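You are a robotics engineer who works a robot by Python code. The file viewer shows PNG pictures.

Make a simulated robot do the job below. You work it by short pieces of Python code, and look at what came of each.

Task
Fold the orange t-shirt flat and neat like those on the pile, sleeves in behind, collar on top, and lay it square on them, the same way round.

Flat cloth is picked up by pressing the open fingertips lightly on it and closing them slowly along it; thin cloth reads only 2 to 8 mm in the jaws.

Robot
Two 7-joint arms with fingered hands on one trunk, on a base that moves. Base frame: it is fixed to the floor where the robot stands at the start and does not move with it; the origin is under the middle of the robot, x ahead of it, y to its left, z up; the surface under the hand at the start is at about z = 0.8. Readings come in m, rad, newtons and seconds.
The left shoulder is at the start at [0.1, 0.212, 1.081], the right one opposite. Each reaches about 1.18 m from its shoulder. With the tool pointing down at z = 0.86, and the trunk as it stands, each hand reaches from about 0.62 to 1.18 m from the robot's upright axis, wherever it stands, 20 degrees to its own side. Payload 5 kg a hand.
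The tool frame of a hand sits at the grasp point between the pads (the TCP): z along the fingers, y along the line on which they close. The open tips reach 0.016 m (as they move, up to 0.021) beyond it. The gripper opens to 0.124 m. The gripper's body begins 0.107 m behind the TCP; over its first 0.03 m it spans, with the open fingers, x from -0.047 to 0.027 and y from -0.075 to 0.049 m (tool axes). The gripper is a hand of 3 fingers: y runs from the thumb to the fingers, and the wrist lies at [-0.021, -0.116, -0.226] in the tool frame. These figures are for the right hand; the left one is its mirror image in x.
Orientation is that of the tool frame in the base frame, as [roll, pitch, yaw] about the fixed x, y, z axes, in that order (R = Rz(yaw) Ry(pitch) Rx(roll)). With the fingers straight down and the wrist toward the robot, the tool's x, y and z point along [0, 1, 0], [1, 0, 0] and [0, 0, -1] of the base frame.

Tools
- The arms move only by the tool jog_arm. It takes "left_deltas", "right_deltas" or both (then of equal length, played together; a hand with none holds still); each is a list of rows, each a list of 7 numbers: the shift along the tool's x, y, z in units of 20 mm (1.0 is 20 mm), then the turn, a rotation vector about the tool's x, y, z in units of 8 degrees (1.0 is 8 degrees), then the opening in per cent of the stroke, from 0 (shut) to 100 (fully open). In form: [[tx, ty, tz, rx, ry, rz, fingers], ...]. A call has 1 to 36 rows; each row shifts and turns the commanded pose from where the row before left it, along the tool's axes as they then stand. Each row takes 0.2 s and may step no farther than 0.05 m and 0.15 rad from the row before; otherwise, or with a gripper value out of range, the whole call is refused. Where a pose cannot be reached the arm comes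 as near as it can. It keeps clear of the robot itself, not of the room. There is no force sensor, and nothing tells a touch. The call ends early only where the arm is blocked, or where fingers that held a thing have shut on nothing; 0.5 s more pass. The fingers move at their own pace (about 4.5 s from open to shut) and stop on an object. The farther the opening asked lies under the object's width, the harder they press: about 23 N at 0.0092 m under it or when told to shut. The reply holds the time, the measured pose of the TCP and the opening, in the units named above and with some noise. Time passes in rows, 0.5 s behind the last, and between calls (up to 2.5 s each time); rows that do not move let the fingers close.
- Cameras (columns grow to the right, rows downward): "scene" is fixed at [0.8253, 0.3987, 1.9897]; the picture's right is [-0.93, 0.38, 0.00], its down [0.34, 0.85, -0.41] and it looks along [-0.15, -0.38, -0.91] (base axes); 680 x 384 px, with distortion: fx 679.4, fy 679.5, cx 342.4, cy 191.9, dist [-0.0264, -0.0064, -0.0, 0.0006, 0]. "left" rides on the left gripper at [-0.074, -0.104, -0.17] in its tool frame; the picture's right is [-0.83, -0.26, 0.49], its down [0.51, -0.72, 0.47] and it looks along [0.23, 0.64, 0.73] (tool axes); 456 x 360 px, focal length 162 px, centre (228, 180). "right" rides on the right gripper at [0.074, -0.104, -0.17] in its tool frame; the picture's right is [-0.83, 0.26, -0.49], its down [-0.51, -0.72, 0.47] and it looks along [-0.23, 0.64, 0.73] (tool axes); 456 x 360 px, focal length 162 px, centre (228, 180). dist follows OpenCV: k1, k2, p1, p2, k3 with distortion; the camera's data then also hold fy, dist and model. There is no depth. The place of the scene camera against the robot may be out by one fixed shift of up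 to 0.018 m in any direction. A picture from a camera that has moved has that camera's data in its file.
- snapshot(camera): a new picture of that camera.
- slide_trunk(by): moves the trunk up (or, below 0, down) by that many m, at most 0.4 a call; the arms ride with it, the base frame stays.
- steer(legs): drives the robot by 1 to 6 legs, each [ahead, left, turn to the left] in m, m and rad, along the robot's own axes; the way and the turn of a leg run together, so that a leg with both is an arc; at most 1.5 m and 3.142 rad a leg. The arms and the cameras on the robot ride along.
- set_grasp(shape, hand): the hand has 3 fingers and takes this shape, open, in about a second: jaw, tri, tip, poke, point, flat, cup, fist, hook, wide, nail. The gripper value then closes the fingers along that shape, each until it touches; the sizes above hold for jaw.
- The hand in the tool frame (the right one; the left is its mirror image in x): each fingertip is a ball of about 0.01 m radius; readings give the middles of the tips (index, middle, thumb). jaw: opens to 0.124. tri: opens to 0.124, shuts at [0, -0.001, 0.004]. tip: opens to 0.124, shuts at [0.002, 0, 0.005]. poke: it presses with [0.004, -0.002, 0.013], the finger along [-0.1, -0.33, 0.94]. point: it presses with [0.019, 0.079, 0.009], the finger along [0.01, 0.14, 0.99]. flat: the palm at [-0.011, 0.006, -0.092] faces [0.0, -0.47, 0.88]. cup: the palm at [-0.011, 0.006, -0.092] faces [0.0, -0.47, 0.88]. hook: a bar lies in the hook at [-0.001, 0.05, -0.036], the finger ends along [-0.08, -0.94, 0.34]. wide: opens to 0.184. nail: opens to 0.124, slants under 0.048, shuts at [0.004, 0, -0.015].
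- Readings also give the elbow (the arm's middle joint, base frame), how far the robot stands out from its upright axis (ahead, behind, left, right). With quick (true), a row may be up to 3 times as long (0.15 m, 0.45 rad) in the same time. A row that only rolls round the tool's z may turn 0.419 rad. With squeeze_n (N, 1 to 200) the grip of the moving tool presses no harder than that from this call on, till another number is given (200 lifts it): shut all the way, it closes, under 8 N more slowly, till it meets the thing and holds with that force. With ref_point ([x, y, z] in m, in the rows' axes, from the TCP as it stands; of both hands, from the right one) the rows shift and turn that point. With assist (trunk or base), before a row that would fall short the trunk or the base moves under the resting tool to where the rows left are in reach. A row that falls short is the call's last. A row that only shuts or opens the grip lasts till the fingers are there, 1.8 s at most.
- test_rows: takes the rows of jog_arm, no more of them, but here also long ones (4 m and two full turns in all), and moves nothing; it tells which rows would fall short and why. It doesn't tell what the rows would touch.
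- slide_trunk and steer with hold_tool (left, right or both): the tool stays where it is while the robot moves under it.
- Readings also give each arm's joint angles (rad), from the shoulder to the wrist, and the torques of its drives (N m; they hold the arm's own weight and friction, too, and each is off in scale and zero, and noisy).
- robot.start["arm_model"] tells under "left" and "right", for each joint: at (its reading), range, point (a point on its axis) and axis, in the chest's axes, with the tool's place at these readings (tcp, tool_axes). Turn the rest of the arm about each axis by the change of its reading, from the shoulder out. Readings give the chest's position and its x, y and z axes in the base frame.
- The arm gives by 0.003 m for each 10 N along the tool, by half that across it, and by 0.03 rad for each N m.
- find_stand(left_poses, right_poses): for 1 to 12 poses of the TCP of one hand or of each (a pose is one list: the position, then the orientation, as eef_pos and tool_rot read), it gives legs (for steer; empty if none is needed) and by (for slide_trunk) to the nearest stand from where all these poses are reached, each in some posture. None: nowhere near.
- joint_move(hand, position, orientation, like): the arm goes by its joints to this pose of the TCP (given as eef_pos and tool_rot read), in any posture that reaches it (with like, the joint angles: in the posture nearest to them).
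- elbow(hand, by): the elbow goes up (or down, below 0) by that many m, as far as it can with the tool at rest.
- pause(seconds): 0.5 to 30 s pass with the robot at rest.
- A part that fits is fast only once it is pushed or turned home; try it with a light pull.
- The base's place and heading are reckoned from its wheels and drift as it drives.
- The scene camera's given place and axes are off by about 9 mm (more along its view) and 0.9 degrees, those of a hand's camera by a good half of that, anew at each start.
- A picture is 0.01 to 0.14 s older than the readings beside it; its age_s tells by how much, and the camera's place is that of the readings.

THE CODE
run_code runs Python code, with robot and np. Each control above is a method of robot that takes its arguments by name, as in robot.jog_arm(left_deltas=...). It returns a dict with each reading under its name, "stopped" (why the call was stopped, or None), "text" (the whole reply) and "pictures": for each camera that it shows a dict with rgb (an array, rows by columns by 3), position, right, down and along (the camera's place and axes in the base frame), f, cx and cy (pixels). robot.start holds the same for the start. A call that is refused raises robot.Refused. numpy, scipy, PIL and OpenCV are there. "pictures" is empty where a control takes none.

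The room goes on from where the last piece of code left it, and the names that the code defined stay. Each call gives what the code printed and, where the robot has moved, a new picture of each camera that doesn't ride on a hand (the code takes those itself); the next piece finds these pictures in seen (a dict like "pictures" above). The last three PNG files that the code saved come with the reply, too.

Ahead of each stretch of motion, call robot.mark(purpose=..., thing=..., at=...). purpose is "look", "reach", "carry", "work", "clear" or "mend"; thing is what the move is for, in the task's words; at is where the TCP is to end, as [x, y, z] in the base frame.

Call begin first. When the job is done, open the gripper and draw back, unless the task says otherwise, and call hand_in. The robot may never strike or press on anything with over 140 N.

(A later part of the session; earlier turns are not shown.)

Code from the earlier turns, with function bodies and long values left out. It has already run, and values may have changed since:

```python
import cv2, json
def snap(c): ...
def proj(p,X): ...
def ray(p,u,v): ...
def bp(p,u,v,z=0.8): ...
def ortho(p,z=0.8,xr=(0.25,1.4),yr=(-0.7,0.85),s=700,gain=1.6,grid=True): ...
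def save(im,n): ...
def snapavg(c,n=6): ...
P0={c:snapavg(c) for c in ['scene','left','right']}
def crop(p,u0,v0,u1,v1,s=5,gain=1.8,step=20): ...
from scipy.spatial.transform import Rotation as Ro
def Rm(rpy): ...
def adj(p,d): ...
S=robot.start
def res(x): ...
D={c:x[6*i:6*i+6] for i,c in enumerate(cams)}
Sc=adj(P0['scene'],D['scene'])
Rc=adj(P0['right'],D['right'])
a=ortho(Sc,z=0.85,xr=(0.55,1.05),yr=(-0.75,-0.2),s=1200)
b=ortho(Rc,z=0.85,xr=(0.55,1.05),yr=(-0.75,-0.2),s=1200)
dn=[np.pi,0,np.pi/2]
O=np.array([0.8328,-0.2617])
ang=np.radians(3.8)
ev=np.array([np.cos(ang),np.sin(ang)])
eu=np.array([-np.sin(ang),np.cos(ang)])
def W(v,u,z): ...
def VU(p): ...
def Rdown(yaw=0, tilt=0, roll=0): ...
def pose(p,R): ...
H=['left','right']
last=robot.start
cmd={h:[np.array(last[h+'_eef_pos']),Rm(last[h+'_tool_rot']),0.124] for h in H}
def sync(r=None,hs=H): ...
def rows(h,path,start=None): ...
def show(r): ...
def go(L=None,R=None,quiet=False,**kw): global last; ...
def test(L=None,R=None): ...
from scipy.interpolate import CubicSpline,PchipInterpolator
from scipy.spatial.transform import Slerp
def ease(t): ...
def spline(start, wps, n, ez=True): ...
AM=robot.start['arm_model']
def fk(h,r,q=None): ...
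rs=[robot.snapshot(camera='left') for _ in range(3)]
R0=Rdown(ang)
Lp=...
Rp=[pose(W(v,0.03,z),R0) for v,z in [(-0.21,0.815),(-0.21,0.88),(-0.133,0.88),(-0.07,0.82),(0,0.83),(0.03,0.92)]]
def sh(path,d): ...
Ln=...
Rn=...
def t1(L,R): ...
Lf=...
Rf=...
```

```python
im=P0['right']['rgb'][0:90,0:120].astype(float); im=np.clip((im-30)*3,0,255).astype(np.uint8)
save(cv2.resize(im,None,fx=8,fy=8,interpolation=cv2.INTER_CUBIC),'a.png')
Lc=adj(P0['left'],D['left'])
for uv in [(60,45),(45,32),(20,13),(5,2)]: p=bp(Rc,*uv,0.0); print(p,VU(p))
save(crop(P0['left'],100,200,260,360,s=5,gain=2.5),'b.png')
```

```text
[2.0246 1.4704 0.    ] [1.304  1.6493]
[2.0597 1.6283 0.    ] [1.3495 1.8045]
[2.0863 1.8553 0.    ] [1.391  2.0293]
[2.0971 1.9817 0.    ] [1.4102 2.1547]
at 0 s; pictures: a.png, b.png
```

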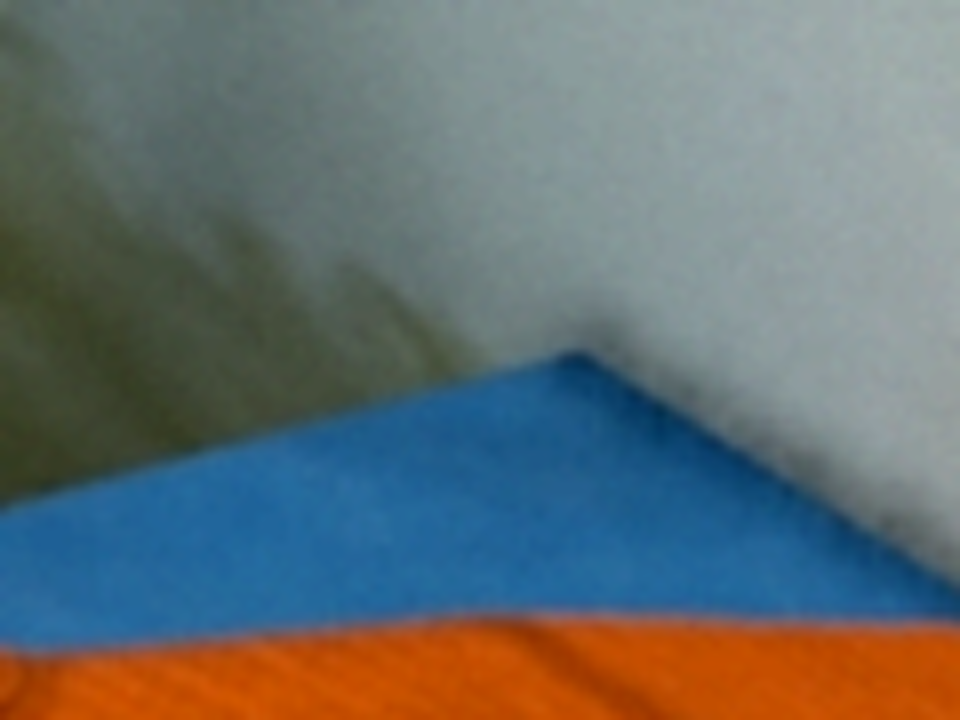

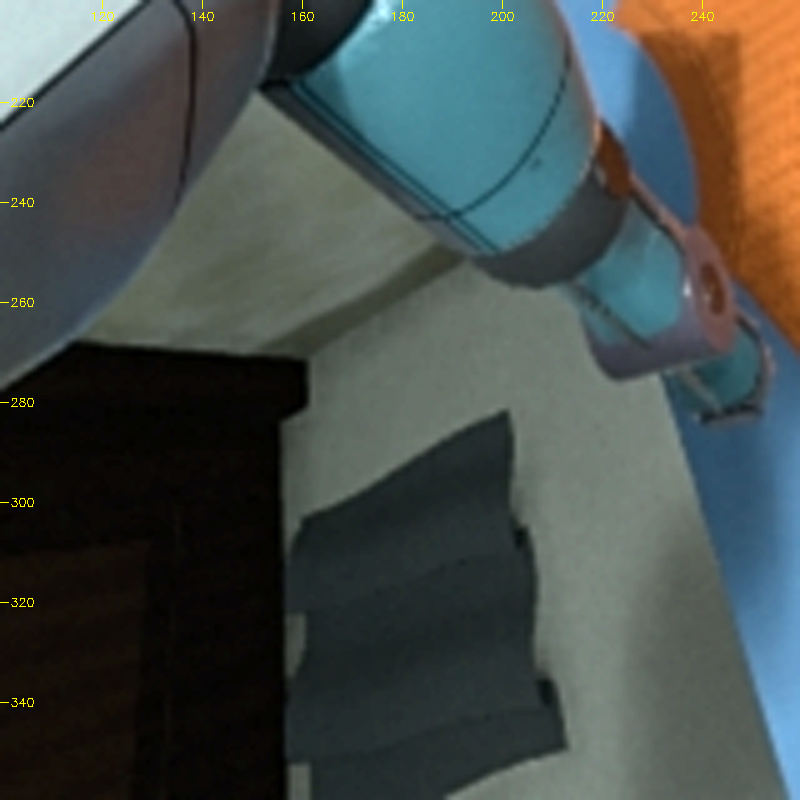

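```python
for uv in [(161,271),(175,263),(192,252)]: p=bp(Lc,*uv,0.0); print(p,VU(p))
for uv in [(205,148),(265,101)]: p=bp(Lc,*uv,0.803); print('table far edge',p,VU(p))
for uv in [(3,150),(70,380)]: p=bp(Sc,*uv,0.803); print('table far edge',p,VU(p))
for uv in [(345,10),(497,272)]: p=bp(Sc,*uv,0.803); print('table near edge',p,VU(p))
```

```text
[1.1038 1.5591 0.    ] [0.3911 1.7988]
[1.1108 1.3859 0.    ] [0.3866 1.6255]
[1.1297 1.1843 0.    ] [0.392  1.4232]
table far edge [1.1646 0.4375 0.803 ] [0.3774 0.6757]
table far edge [1.1971 0.1253 0.803 ] [0.3892 0.362 ]
table far edge [ 1.2254 -0.4121  0.803 ] [ 0.3818 -0.1761]
table far edge [1.2    0.0741 0.803 ] [0.3887 0.3107]
table near edge [ 0.4718 -0.4745  0.803 ] [-0.3743 -0.1884]
table near edge [0.4351 0.1732 0.803 ] [-0.368   0.4603]
at 0 s; pictures: none, as the robot has not moved
```

```python
w0=0.045
gL=W(0.303,0.52,0.85); gR=W(0.208,0.03,0.85)
L=spline(cmd['left'],[(W(0.2,0.54,0.95),R0,w0),(gL,R0,w0)],20)
R=spline(cmd['right'],[(W(0.13,0.05,0.96),R0,w0),(gR,R0,w0)],20)
print(t1(L,R))
robot.mark(purpose='reach',thing='orange t-shirt, far sleeve and far hem corner',at=list(map(float,W(0.303,0.52,0.82))))
r=go(L,R); print(r['text'])
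def look(hs=H,s=2,gain=1.6):
    out={}
    for h in hs:
        out[h]=snapavg(h,3); save(crop(out[h],0,0,456,360,s=s,gain=gain,step=40),h+'.png')
    return out
P1=look()
```

```text
every row is in reach
t 4.5 stopped None
left [1.1007 0.2765 0.8498] err [ 0.0286 -0.7378 -0.2   ] rot [-0.0006  0.002   0.0031] w 0.0456 vu [0.303  0.5193]
right [ 1.0384 -0.2188  0.8508] err [ 0.0455 -0.819   0.8   ] rot [ 0.0016 -0.002   0.0001] w 0.0456 vu [0.208  0.0292]
time: 4.5
left_eef_pos: [1.1007, 0.2765, 0.8498]
left_tool_rot: [3.141, -0.002, 1.634]
left_grip_width: 0.0456
left_shape: jaw
left_fingertips: [[-0.008, 0.0316, 0.0049], [0.0157, 0.0316, 0.0043], [0.0002, -0.0328, 0.0034]]
left_joint angles: [1.99, 0.363, -0.897, 0.714, 0.794, -1.159, 0.298]
left_joint torques: [54.41, 2.23, 9.02, 11.51, 0.34, 1.61, 0.24]
left_elbow: [0.5521, 0.3552, 1.004]
right_eef_pos: [1.0384, -0.2188, 0.8508]
right_tool_rot: [-3.14, 0.002, 1.637]
right_grip_width: 0.0456
right_shape: jaw
right_fingertips: [[0.0081, 0.0317, 0.0049], [-0.0154, 0.0315, 0.0044], [0.0002, -0.0339, 0.0032]]
right_joint angles: [2.103, 0.555, -1.372, 1.086, 1.124, -1.082, 0.511]
right_joint torques: [43.36, 2.06, 15.4, 2.05, -0.24, 1.05, -0.11]
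right_elbow: [0.5241, -0.434, 1.0442]
left joints allow a turn about the tool's z of: [0.524, -0.873]
right joints allow a turn about the tool's z of: [1.571, -1.047]
trunk travel left (down, up): [-0.27, 0.294]
robot x, y, heading: [0.0013, 0.0012, -0.007]
stands out: [1.18, 0.3, 0.44, 0.52]
chest position: [0.0841, -0.0, 1.0927]
chest axes: [[0.8045, -0.0001, -0.5939], [0.0, 1.0, -0.0001], [0.5939, 0.0001, 0.8045]]
at 4 s; pictures: scene, left.png, right.png
```

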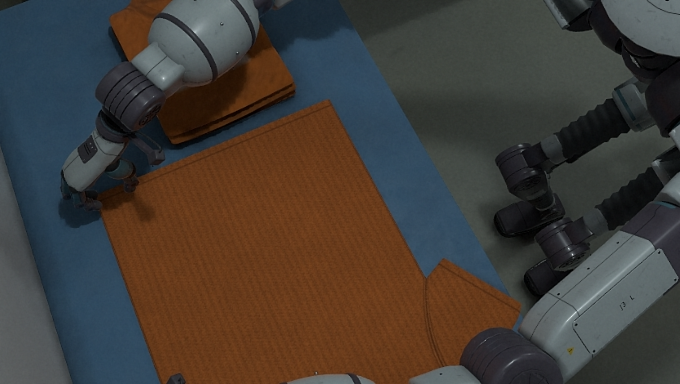

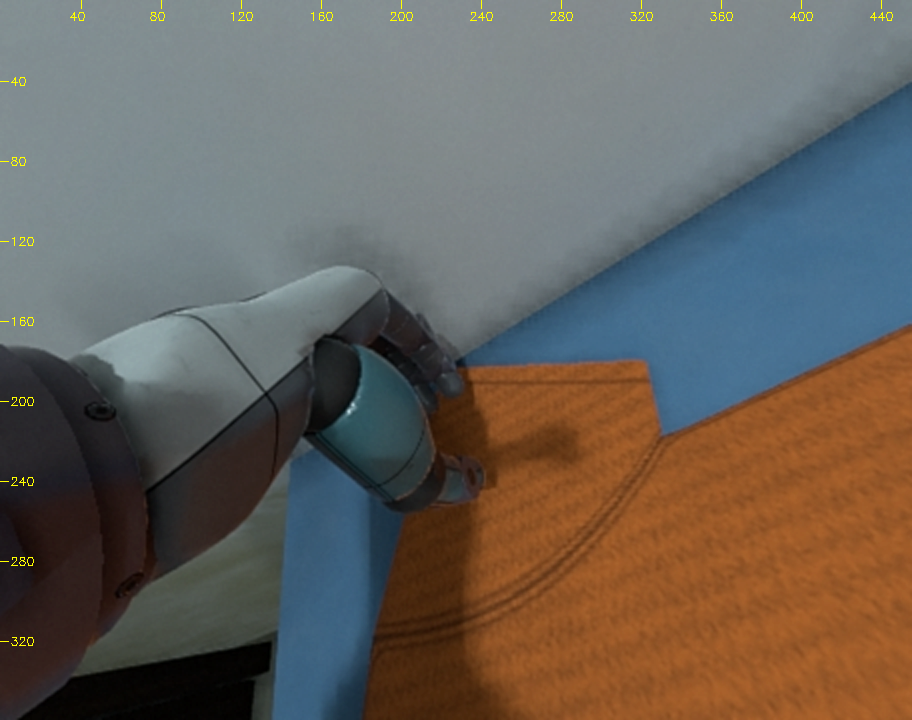

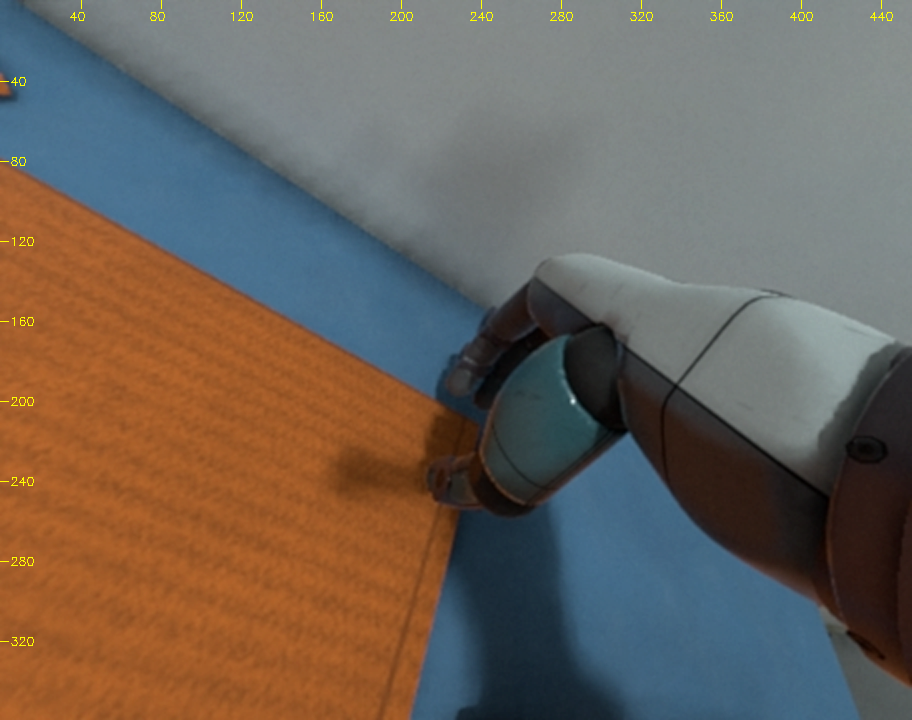

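```python
def orthoS(p,z=0.802,vr=(-0.4,0.42),ur=(-0.5,0.75),s=900,gain=1.7,marks=(),st=0.05):
    Wd=int((ur[1]-ur[0])*s);Hh=int((vr[1]-vr[0])*s)
    uu,vv=np.meshgrid(ur[1]-np.arange(Wd)/s,vr[1]-np.arange(Hh)/s)
    X=np.concatenate([O+vv[...,None]*ev+uu[...,None]*eu,np.full(vv.shape+(1,),z)],-1)
    uv=np.nan_to_num(proj(p,X),nan=-10).astype(np.float32)
    im=np.clip(cv2.remap(p['rgb'],uv[...,0],uv[...,1],cv2.INTER_CUBIC)*gain,0,255).astype(np.uint8); o=im.copy()
    for v in np.arange(np.ceil(vr[0]/st)*st,vr[1],st):
        r=int(round((vr[1]-v)*s)); cv2.line(o,(0,r),(Wd,r),(255,255,255),1)
    for u in np.arange(np.ceil(ur[0]/st)*st,ur[1],st):
        c=int(round((ur[1]-u)*s)); cv2.line(o,(c,0),(c,Hh),(255,255,255),1)
    im=cv2.addWeighted(im,0.8,o,0.2,0)
    for v in np.arange(np.ceil(vr[0]/st)*st,vr[1],st): cv2.putText(im,f'{v:.2f}',(2,int(round((vr[1]-v)*s))-2),0,0.4,(255,255,0),1)
    for u in np.arange(np.ceil(ur[0]/st)*st,ur[1],st): cv2.putText(im,f'{u:.2f}',(int(round((ur[1]-u)*s))+2,12),0,0.4,(255,255,0),1)
    for m in marks:
        v,u=VU(m); cv2.circle(im,(int((ur[1]-u)*s),int((vr[1]-v)*s)),int(0.01*s),(0,255,0),1)
    return im
def tipsW(h,r=None):
    r=r or last; return [np.array(r[h+'_eef_pos'])+Rm(r[h+'_tool_rot'])@t for t in r[h+'_fingertips']]
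a=orthoS(P1['left'],vr=(0.15,0.42),ur=(0.35,0.7),s=1800,marks=tipsW('left'))
b=orthoS(P1['right'],vr=(0.08,0.35),ur=(-0.1,0.25),s=1800,marks=tipsW('right'))
save(np.hstack([a,b]),'a.png')
def tri(ps):
    A=np.zeros((3,3));b=np.zeros(3)
    for p,uv in ps:
        d=ray(p,*uv); M=np.eye(3)-np.outer(d,d); A+=M;b+=M@p['position']
    return np.linalg.solve(A,b)
print(tri([(P0['left'],(271.3,124.7)),(P1['left'],(330.5,217.5)),(P0['right'],(139.8,112))]), tri([(P0['left'],(270,115.3)),(P1['left'],(322.5,179)),(P0['right'],(151,108.2))]))
```

```text
Traceback (most recent call last):
  File "code12", line 22, in <module>
    save(np.hstack([a,b]),'a.png')
         ~~~~~~~~~^^^^^^^
ValueError: all the input array dimensions except for the concatenation axis must match exactly, but along dimension 0, the array at index 0 has size 486 and the array at index 1 has size 485
at 4 s; pictures: none, as the robot has not moved
```

```python
def hs_(*ims):
    h=min(i.shape[0] for i in ims); return np.hstack([i[:h] for i in ims])
save(hs_(a,b),'a.png')
def tri(ps):
    A=np.zeros((3,3));b=np.zeros(3)
    for p,uv in ps:
        d=ray(p,*uv); M=np.eye(3)-np.outer(d,d); A+=M;b+=M@p['position']
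    return np.linalg.solve(A,b)
print(tri([(P0['left'],(271.3,124.7)),(P1['left'],(330.5,217.5)),(P0['right'],(139.8,112))]), tri([(P0['left'],(270,115.3)),(P1['left'],(322.5,179)),(P0['right'],(151,108.2))]))
```

```text
[1.0589 0.1696 0.799 ] [1.1031 0.1528 0.8051]
at 4 s; pictures: a.png
```

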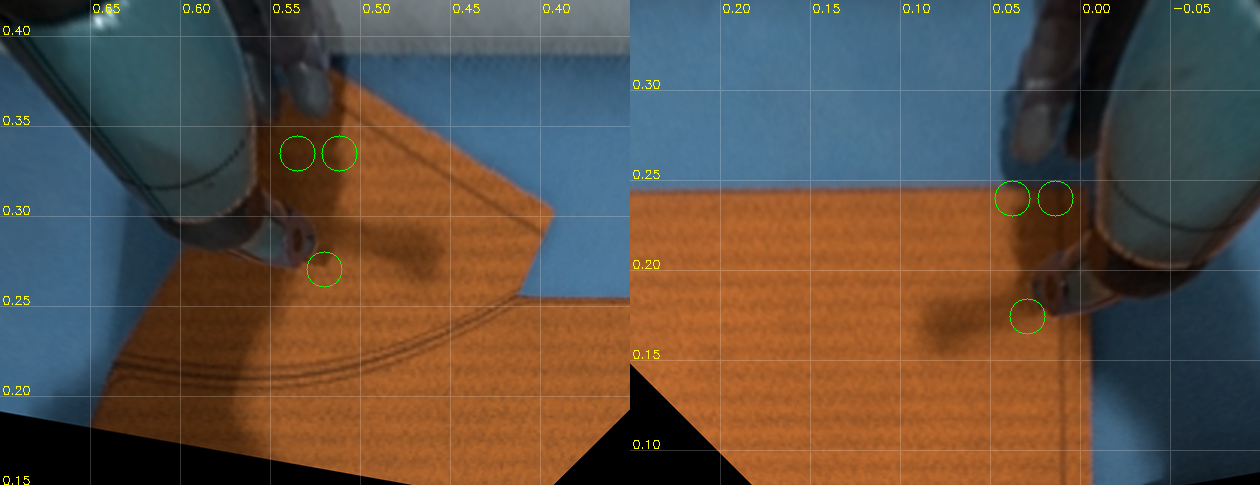

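```python
R1=Rdown(ang,-0.02)
def force(h,r,r0):
    J=fk(h,r)[4]; dt=np.array(r[h+'_joint torques'])-np.array(r0[h+'_joint torques'])
    return -np.linalg.lstsq(J.T[:4],dt[:4],rcond=None)[0], dt
L=spline(cmd['left'],[(W(0.307,0.52,0.823),R1,w0)],4); R=spline(cmd['right'],[(W(0.207,0.028,0.823),R1,w0)],4)
r0=go(L,R)
def step(dl,dr,n=1):
    L=[(cmd['left'][0]+np.array([0,0,dl*(i+1)/n]),cmd['left'][1],cmd['left'][2]) for i in range(n)]
    R=[(cmd['right'][0]+np.array([0,0,dr*(i+1)/n]),cmd['right'][1],cmd['right'][2]) for i in range(n)]
    r=go(L,R,quiet=True)
    for h in H:
        f,dt=force(h,r,r0); print(h,'cmd z %.4f'%cmd[h][0][2],'meas',r[h+'_eef_pos'][2],'F',f.round(1),'dt',dt.round(2),'tipz',[t[2] for t in r[h+'_fingertips']],r[h+'_grip_width'])
    return r
r=step(-0.004,-0.004); r=step(-0.003,-0.003)
```

```text
t 5.8 stopped None
left [1.1049 0.2781 0.8232] err [0.2374 0.5971 0.2   ] rot [0.0004 0.0039 0.0032] w 0.0456 vu [0.3073 0.5206]
right [ 1.0372 -0.2204  0.8232] err [-0.2892 -0.3571  0.2   ] rot [ 0.0024 -0.001   0.0021] w 0.0456 vu [0.2067 0.0277]
left cmd z 0.8190 meas 0.8204 F [-7.6 -0.1  4.5] dt [-2.54 -0.44 -0.59 -1.22  0.13 -0.25 -0.03] tipz [0.0049, 0.0043, 0.0034] 0.0456
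right cmd z 0.8190 meas 0.8194 F [ 4.2 -0.1 -1.3] dt [ 0.06  0.    0.18  0.91 -0.18 -0.04  0.03] tipz [0.0049, 0.0044, 0.0032] 0.0456
left cmd z 0.8160 meas 0.8202 F [-6.4 -0.3  8.5] dt [-6.89 -0.21 -2.   -2.67  0.26 -1.02 -0.16] tipz [0.0049, 0.0043, 0.0034] 0.0451
right cmd z 0.8160 meas 0.8168 F [0.7 0.9 0.4] dt [-0.3   0.81 -0.79 -0.36 -0.15  0.02  0.09] tipz [0.0049, 0.0044, 0.0032] 0.0456
at 8 s; pictures: scene
```

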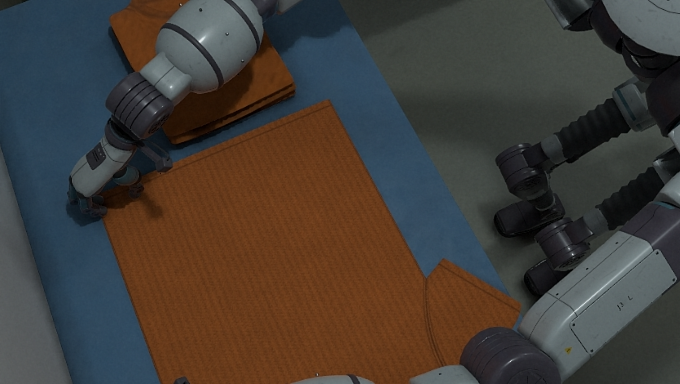

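```python
r=step(0.001,-0.003)
if r['right_eef_pos'][2]-cmd['right'][0][2]<0.002: r=step(0,-0.002)
```

```text
left cmd z 0.8170 meas 0.8206 F [ 7.9 -0.1  5. ] dt [-7.09  0.52 -1.9  -1.95  0.1  -0.81 -0.05] tipz [0.0049, 0.006, 0.0034] 0.0441
right cmd z 0.8130 meas 0.8144 F [-0.6 -0.   1.7] dt [-1.47 -0.02 -0.69 -0.25 -0.1  -0.1   0.06] tipz [0.0049, 0.0044, 0.0032] 0.0457
left cmd z 0.8170 meas 0.8204 F [9.6 0.2 3.6] dt [-6.12  0.34 -1.86 -1.44  0.19 -0.69 -0.03] tipz [0.0049, 0.006, 0.0031] 0.046
right cmd z 0.8110 meas 0.8141 F [-2.4 -0.3  4.7] dt [-3.61 -0.33 -2.21 -0.71  0.04 -0.37 -0.07] tipz [0.0049, 0.0044, 0.0032] 0.0454
at 9 s; pictures: scene
```

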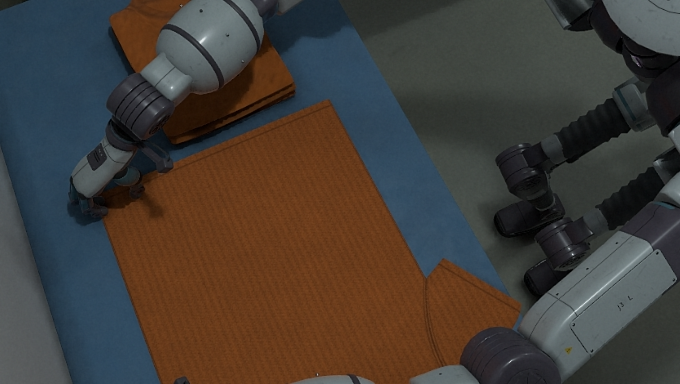

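```python
def closepath(h,side,n=9,frac=1.0,dz=0.0):
    # side=-1: thumb stays, +1: fingers stay
    p,R,w=cmd[h]; y=R[:,1].copy(); y[2]=0; y/=np.linalg.norm(y)
    out=[(p+side*frac*y*(w/2)*(i+1)/n+np.array([0,0,dz*(i+1)/n]),R,w*(1-(i+1)/n)) for i in range(n)]
    return out+[out[-1]]*2
robot.mark(purpose='reach',thing='orange t-shirt, far sleeve and far hem corner',at=list(map(float,W(0.285,0.52,0.817))))
r=go(closepath('left',-1),closepath('right',-1))
for h in H: print(r[h+'_fingertips'],force(h,r,r0))
def zoom(hs=H,box=(150,130,310,290),s=4):
    out={h:snapavg(h,3) for h in hs}
    save(hs_(*[crop(out[h],*box,s=s,gain=2.0) for h in hs]),'z.png'); return out
P2=zoom()
```

```text
t 11.5 stopped None
left [1.0819 0.2762 0.8192] err [-0.3121  0.1883  2.2   ] rot [-0.0046  0.002   0.0022] w 0.005 vu [0.2842 0.5202]
right [ 1.0155 -0.2213  0.8139] err [0.4613 0.234  2.9   ] rot [-0.0016 -0.      0.0021] w 0.0063 vu [0.185  0.0282]
[[-0.0097, 0.0132, 0.0048], [0.0161, 0.0061, 0.0032], [-0.0034, -0.0052, 0.001]] (array([-0.1648, -0.6008,  5.7447]), array([-6.25,  0.44, -0.2 , -2.01,  0.37, -0.71, -0.03]))
[[0.0082, 0.0118, 0.0051], [-0.015, 0.0086, 0.0028], [0.0011, -0.0066, 0.0013]] (array([-1.1785, -0.1247,  6.1486]), array([-5.65, -0.08, -2.43, -0.72,  0.28, -0.65,  0.01]))
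at 12 s; pictures: scene, z.png
```

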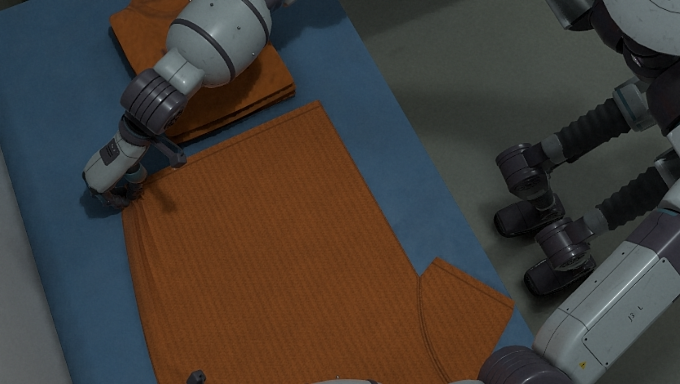

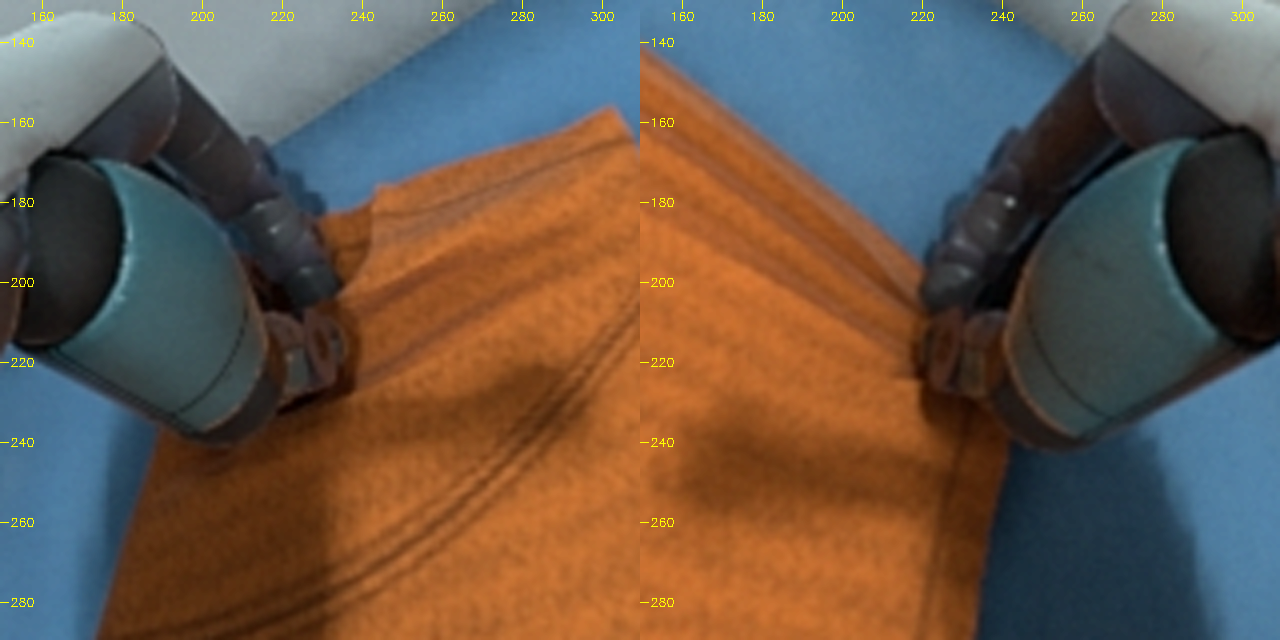

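```python
def scene(n=4): return adj(snapavg('scene',n),D['scene'])
s2=scene()
save(orthoS(s2,vr=(-0.42,0.42),ur=(-0.1,0.7),s=1100),'a.png')
save(hs_(orthoS(P2['left'],vr=(0.05,0.42),ur=(0.3,0.7),s=1500,marks=tipsW('left')),orthoS(P2['right'],vr=(0.0,0.37),ur=(-0.1,0.3),s=1500,marks=tipsW('right'))),'b.png')
```

```text
at 12 s; pictures: a.png, b.png
```

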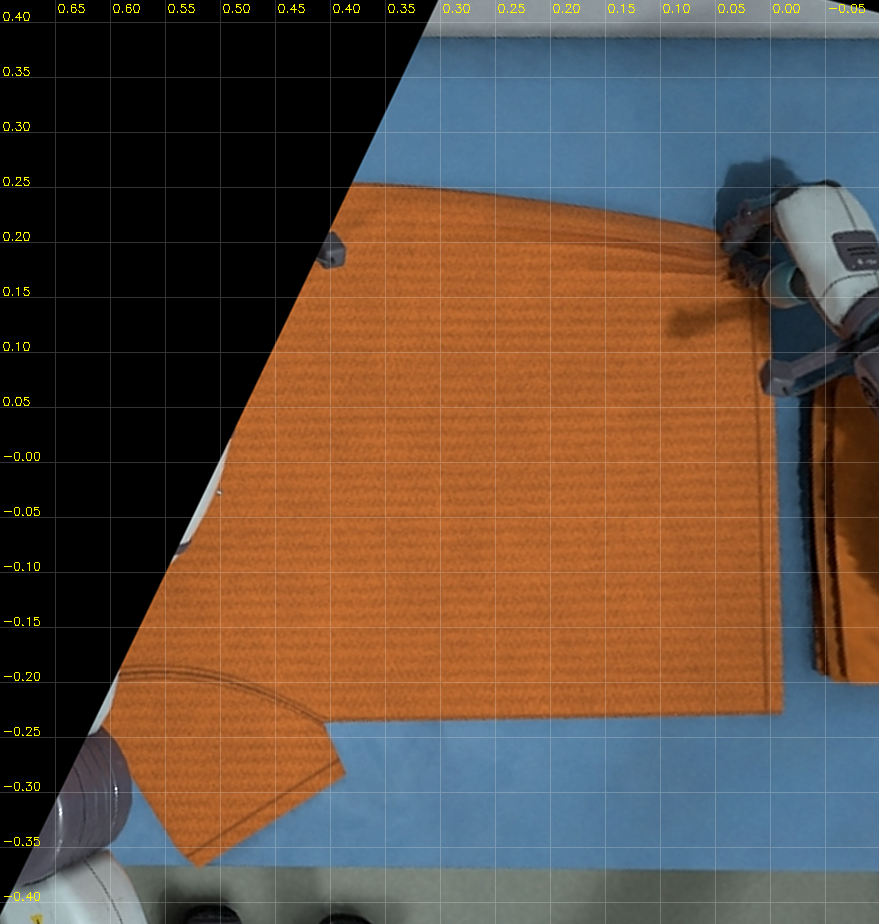

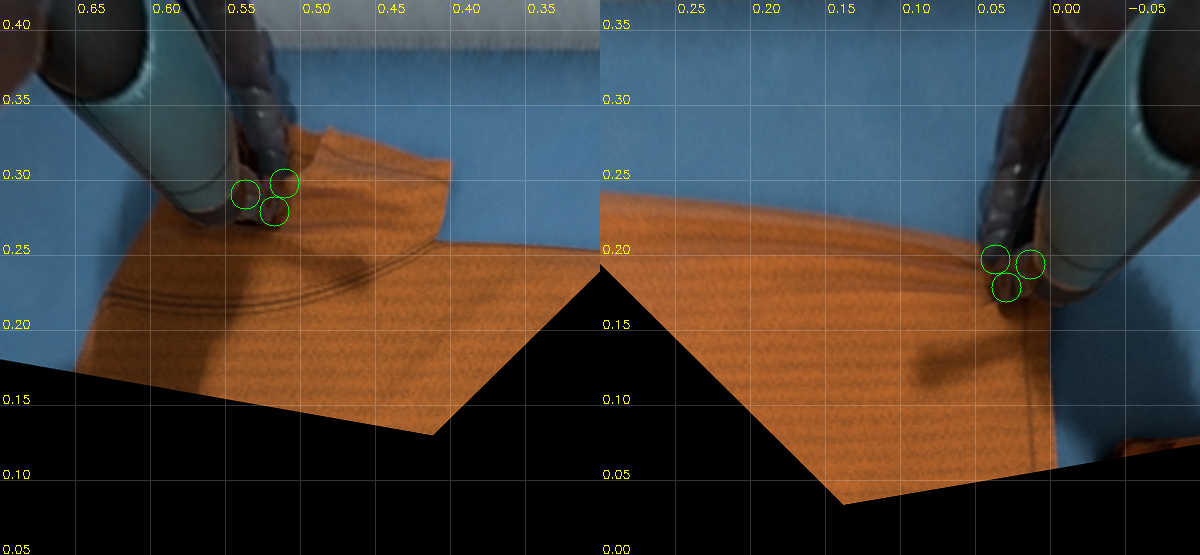

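```python
def arc(v0,v1,z0,z1,hgt,u0,u1,th,Rf):
    out=[]
    for t in th:
        v=(v0+v1)/2+(v0-v1)/2*np.cos(t); f=t/np.pi
        out.append((W(v,u0+(u1-u0)*f,z0+(z1-z0)*f+hgt*np.sin(t)),Rf(f),0.0))
    return out
th=np.pi*0.55*(np.arange(1,13)/12)**1.2
L=arc(0.284,0.005,0.819,0.832,0.115,0.52,0.522,th,lambda f:R1)
R=arc(0.185,0.118,0.813,0.828,0.028,0.028,0.028,th,lambda f:R1)
print(t1(L,R))
robot.mark(purpose='work',thing='orange t-shirt, fold the far side and sleeve in',at=list(map(float,W(0.005,0.522,0.832))))
r=go(L,R); P3=look()
save(crop(scene(),40,120,300,384,s=3),'a.png')
```

```text
every row is in reach
t 14.8 stopped None
left [0.9203 0.2664 0.9392] err [-0.3724  0.0153 -0.5342] rot [-0.0046  0.003   0.0022] w 0.005 vu [0.1223 0.5211]
right [ 0.9774 -0.2244  0.8483] err [ 0.5178 -0.3316 -0.6053] rot [-0.0016 -0.      0.0021] w 0.0024 vu [0.1468 0.0276]
at 16 s; pictures: scene, left.png, right.png, a.png
```

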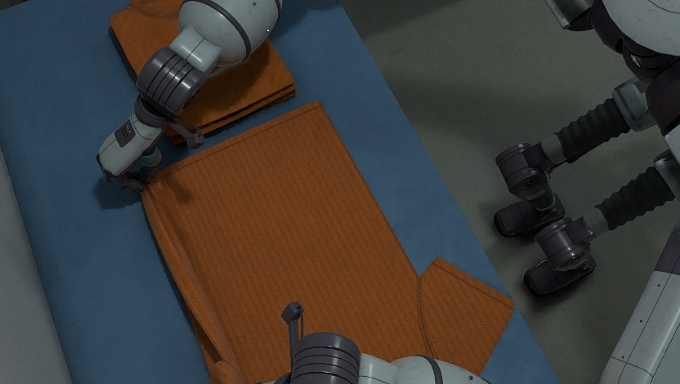

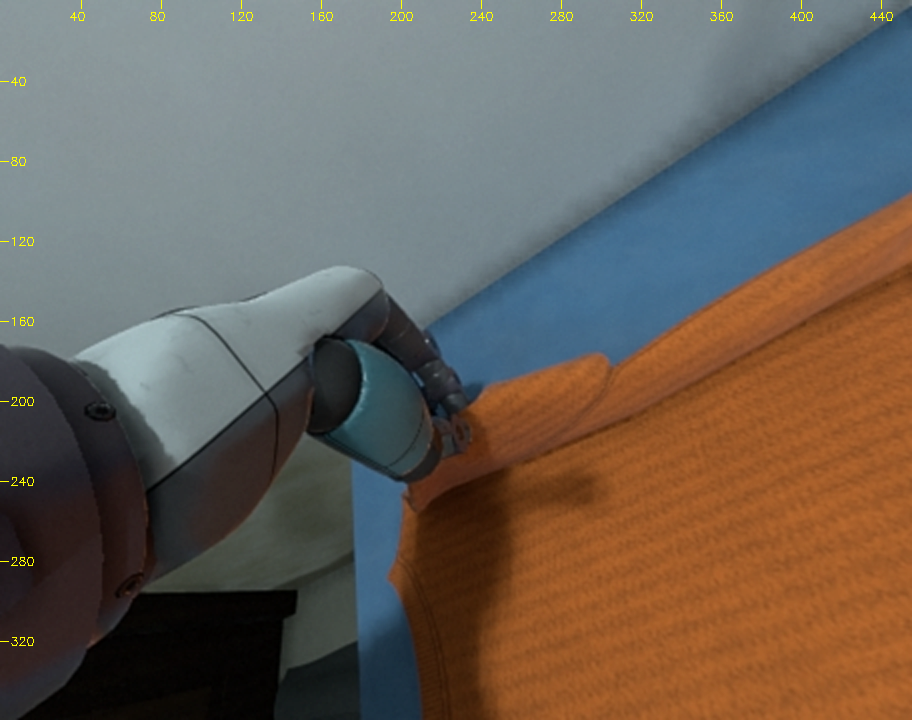

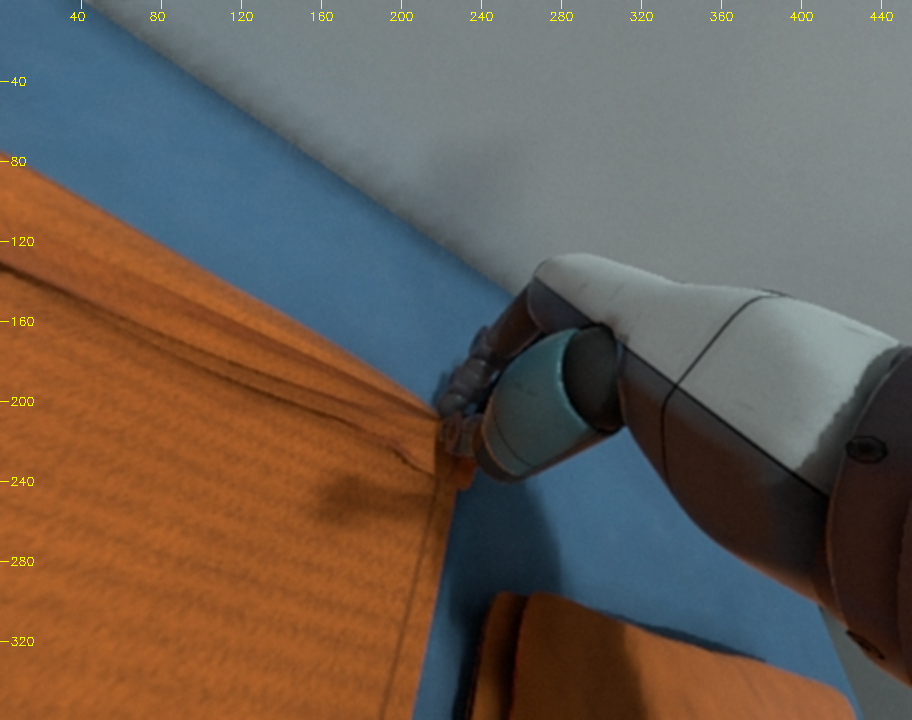

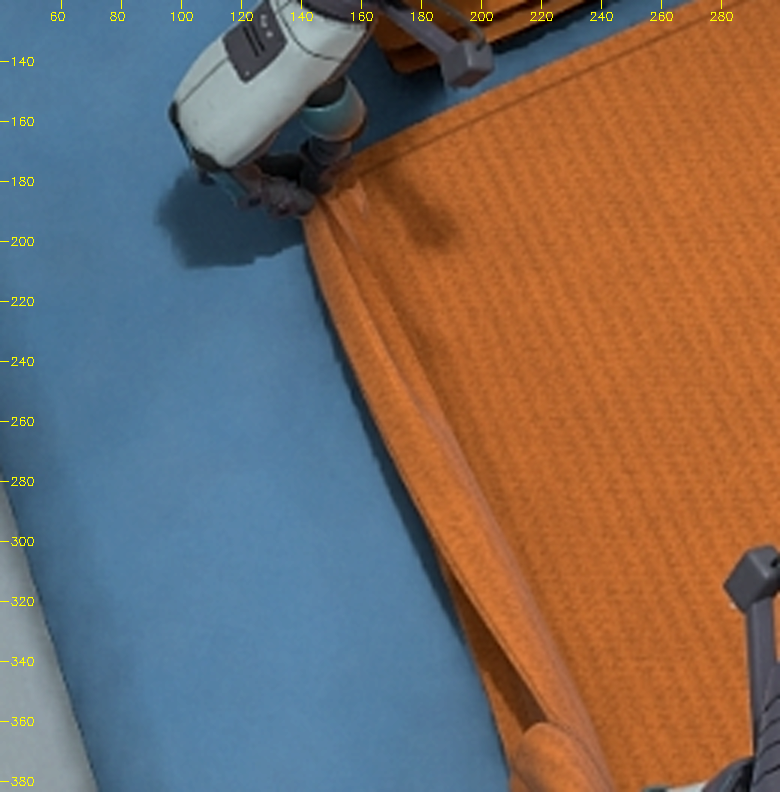

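```python
th=np.pi*(0.55+0.45*ease(np.arange(1,11)/10)*0.5+0.45*0.5*np.arange(1,11)/10)
L=arc(0.284,0.005,0.819,0.838,0.105,0.52,0.522,th,lambda f:R1)
R=arc(0.185,0.110,0.813,0.830,0.026,0.028,0.028,th,lambda f:R1)
r=go(L,R); P4=look()
s4=scene(); save(orthoS(s4,vr=(-0.3,0.3),ur=(-0.1,0.55),s=1400),'a.png')
```

```text
t 19.1 stopped None
left [0.8032 0.2596 0.8379] err [ 0.006   0.1163 -0.1   ] rot [0.0004 0.002  0.0022] w 0.005 vu [0.005  0.5221]
right [ 0.9408 -0.2276  0.8296] err [ 0.0975 -1.1286 -0.4   ] rot [-0.0016 -0.      0.0021] w 0.0024 vu [0.11   0.0269]
at 19 s; pictures: scene, left.png, right.png, a.png
```

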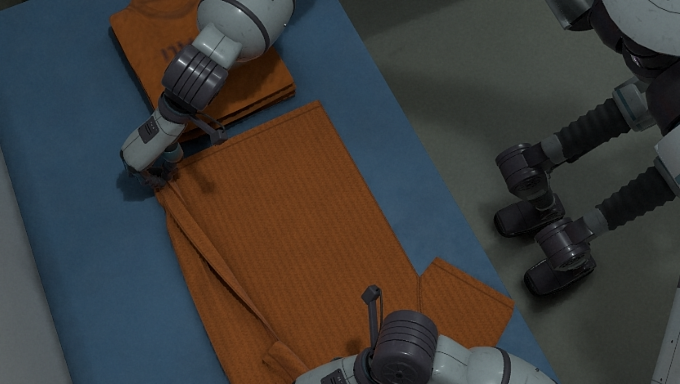

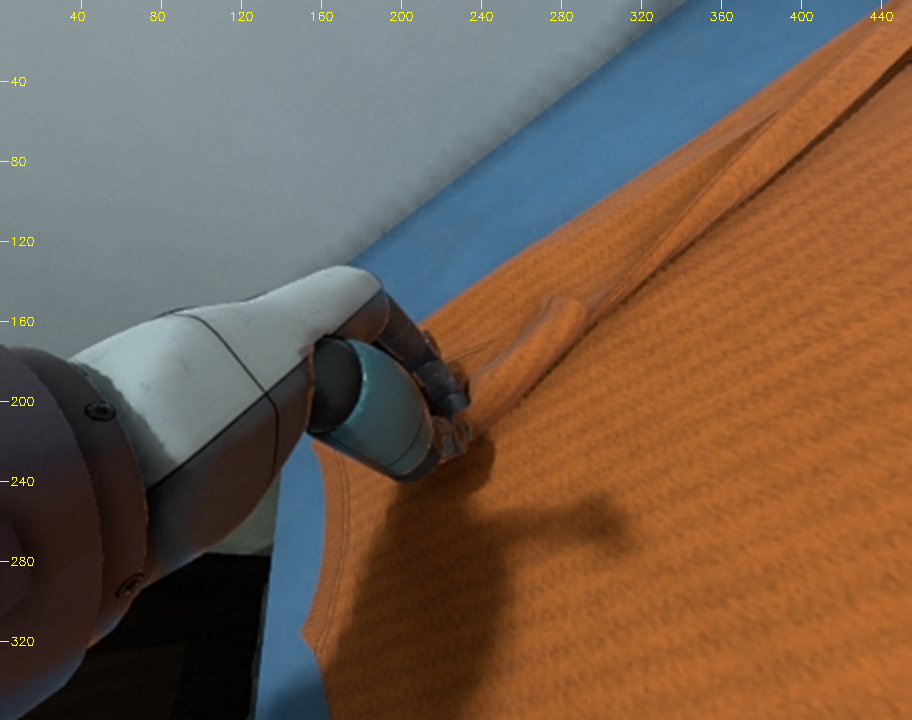

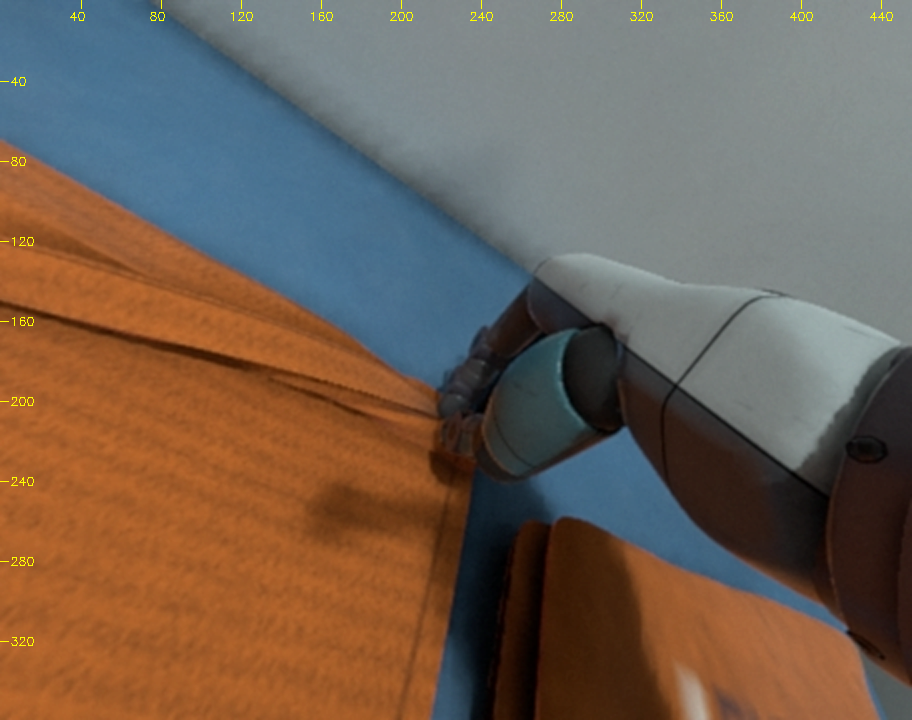

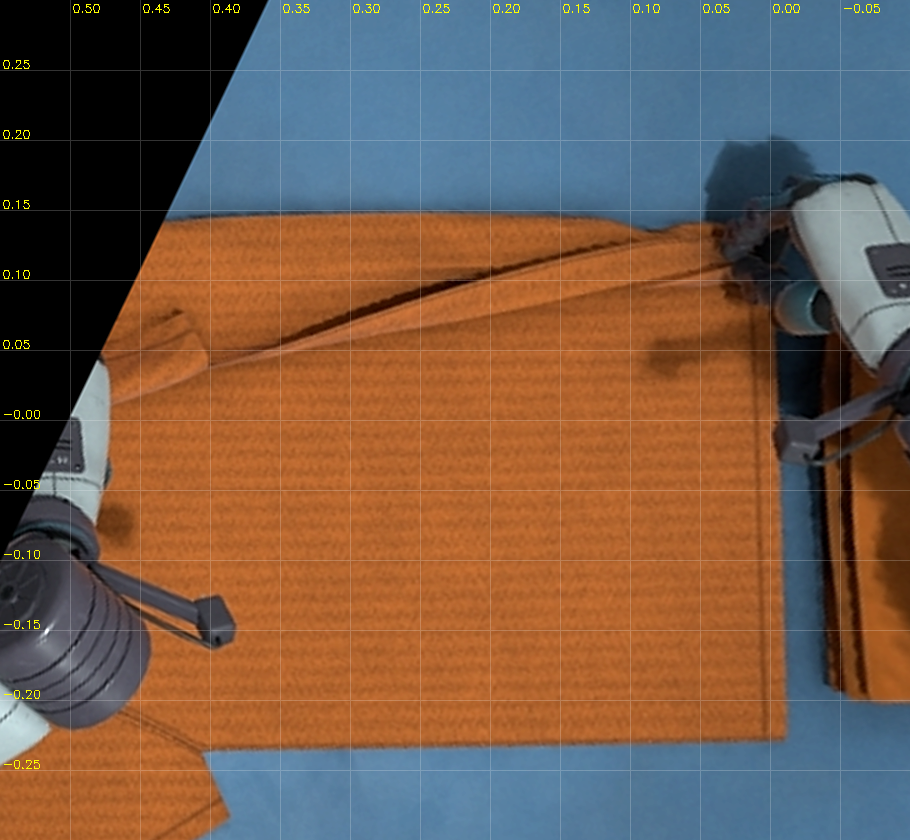

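```python
def openpath(h,side,w1,n=8,extra=0.0,dz=0.0):
    p,R,w=cmd[h]; y=R[:,1].copy(); y[2]=0; y/=np.linalg.norm(y)
    return [(p+side*y*((w1-w)/2+extra)*(i+1)/n+np.array([0,0,dz*(i+1)/n]),R,w+(w1-w)*(i+1)/n) for i in range(n)]
robot.mark(purpose='work',thing='orange t-shirt, let the far flap down and stroke its edge flat',at=list(map(float,W(-0.11,0.522,0.83))))
r=go(openpath('left',-1,0.045,dz=-0.004),openpath('right',-1,0.045,dz=-0.004)); P5=zoom(box=(120,100,336,300),s=3)
s5=scene(); save(orthoS(s5,vr=(-0.1,0.3),ur=(-0.1,0.55),s=1600),'a.png')
```

```text
t 21.2 stopped None
left [0.7809 0.2578 0.8339] err [ 0.1565 -0.1926 -0.1   ] rot [-0.0006  0.002   0.0022] w 0.0424 vu [-0.0174  0.5218]
right [ 0.9183 -0.229   0.8259] err [ 0.048  -1.0374 -0.1   ] rot [-0.0016 -0.      0.0021] w 0.0415 vu [0.0875 0.027 ]
at 21 s; pictures: scene, z.png, a.png
```

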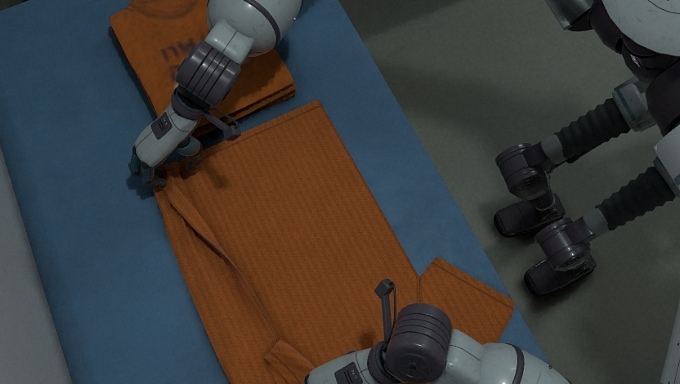

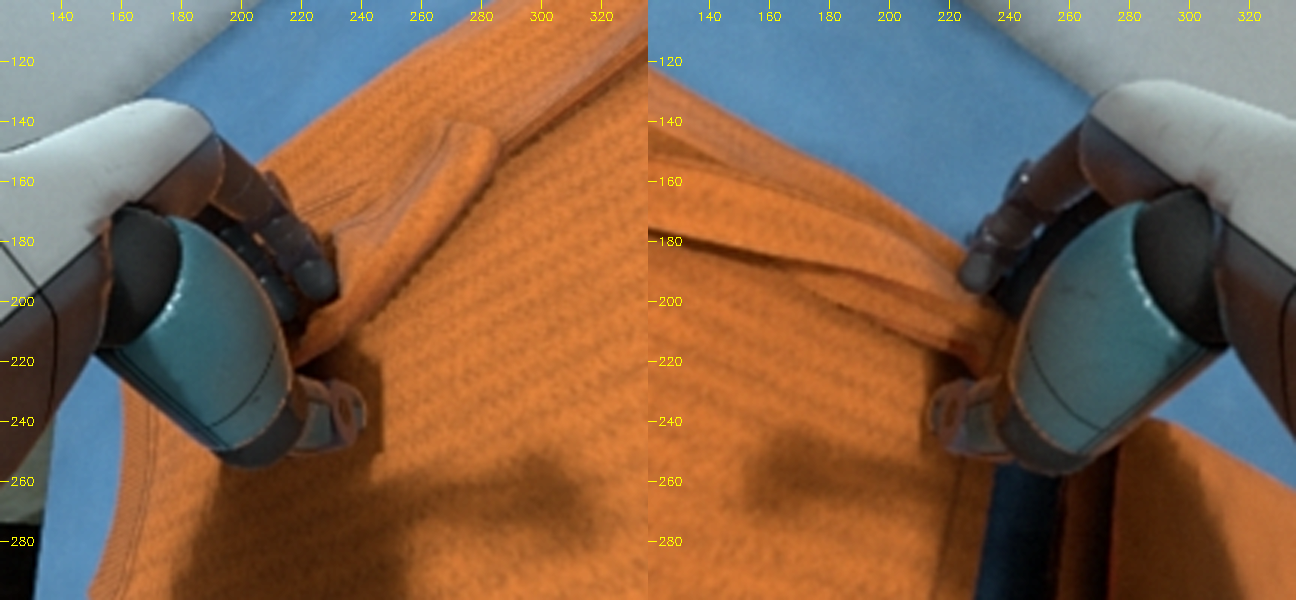

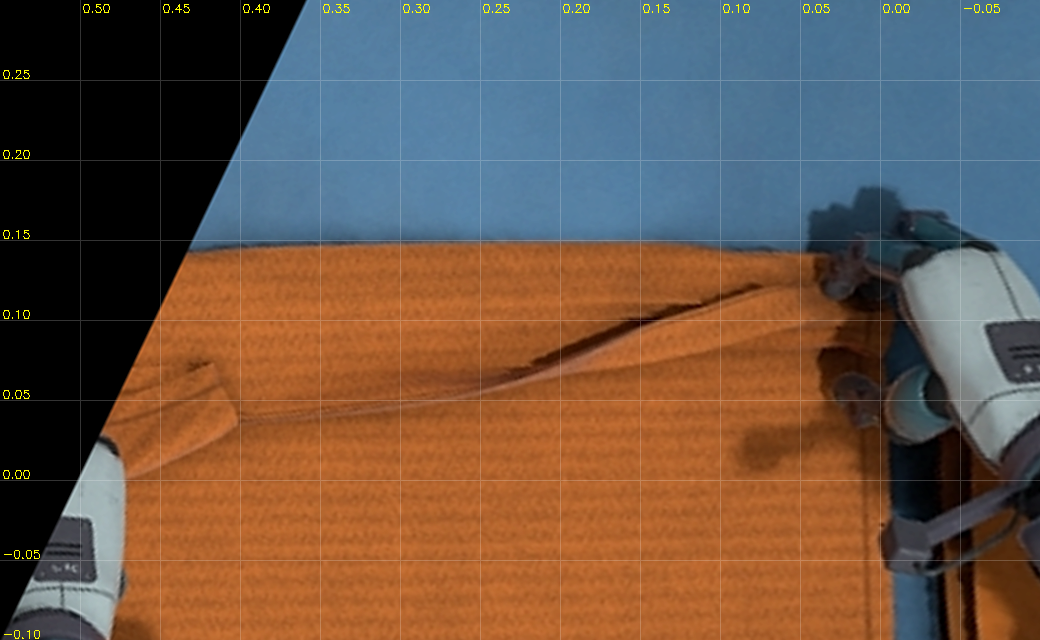

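```python
L=spline(cmd['left'],[(W(-0.03,0.52,0.827),R1,0.045),(W(-0.08,0.515,0.826),R1,0.045)],8)
R=spline(cmd['right'],[(W(0.075,0.03,0.822),R1,0.045),(W(0.025,0.032,0.821),R1,0.045)],8)
r=go(L,R); P5=zoom(box=(120,100,336,300),s=3)
s5=scene(); save(orthoS(s5,vr=(-0.1,0.3),ur=(-0.1,0.55),s=1600),'a.png')
```

```text
t 23.5 stopped None
left [0.7192 0.247  0.8258] err [ 0.3552  0.1342 -0.2   ] rot [-0.0006  0.002   0.0022] w 0.0438 vu [-0.0796  0.5151]
right [ 0.8554 -0.2284  0.8212] err [-0.2243 -0.2865  0.2   ] rot [-0.0016 -0.      0.0021] w 0.043 vu [0.0248 0.0317]
at 24 s; pictures: scene, z.png, a.png
```

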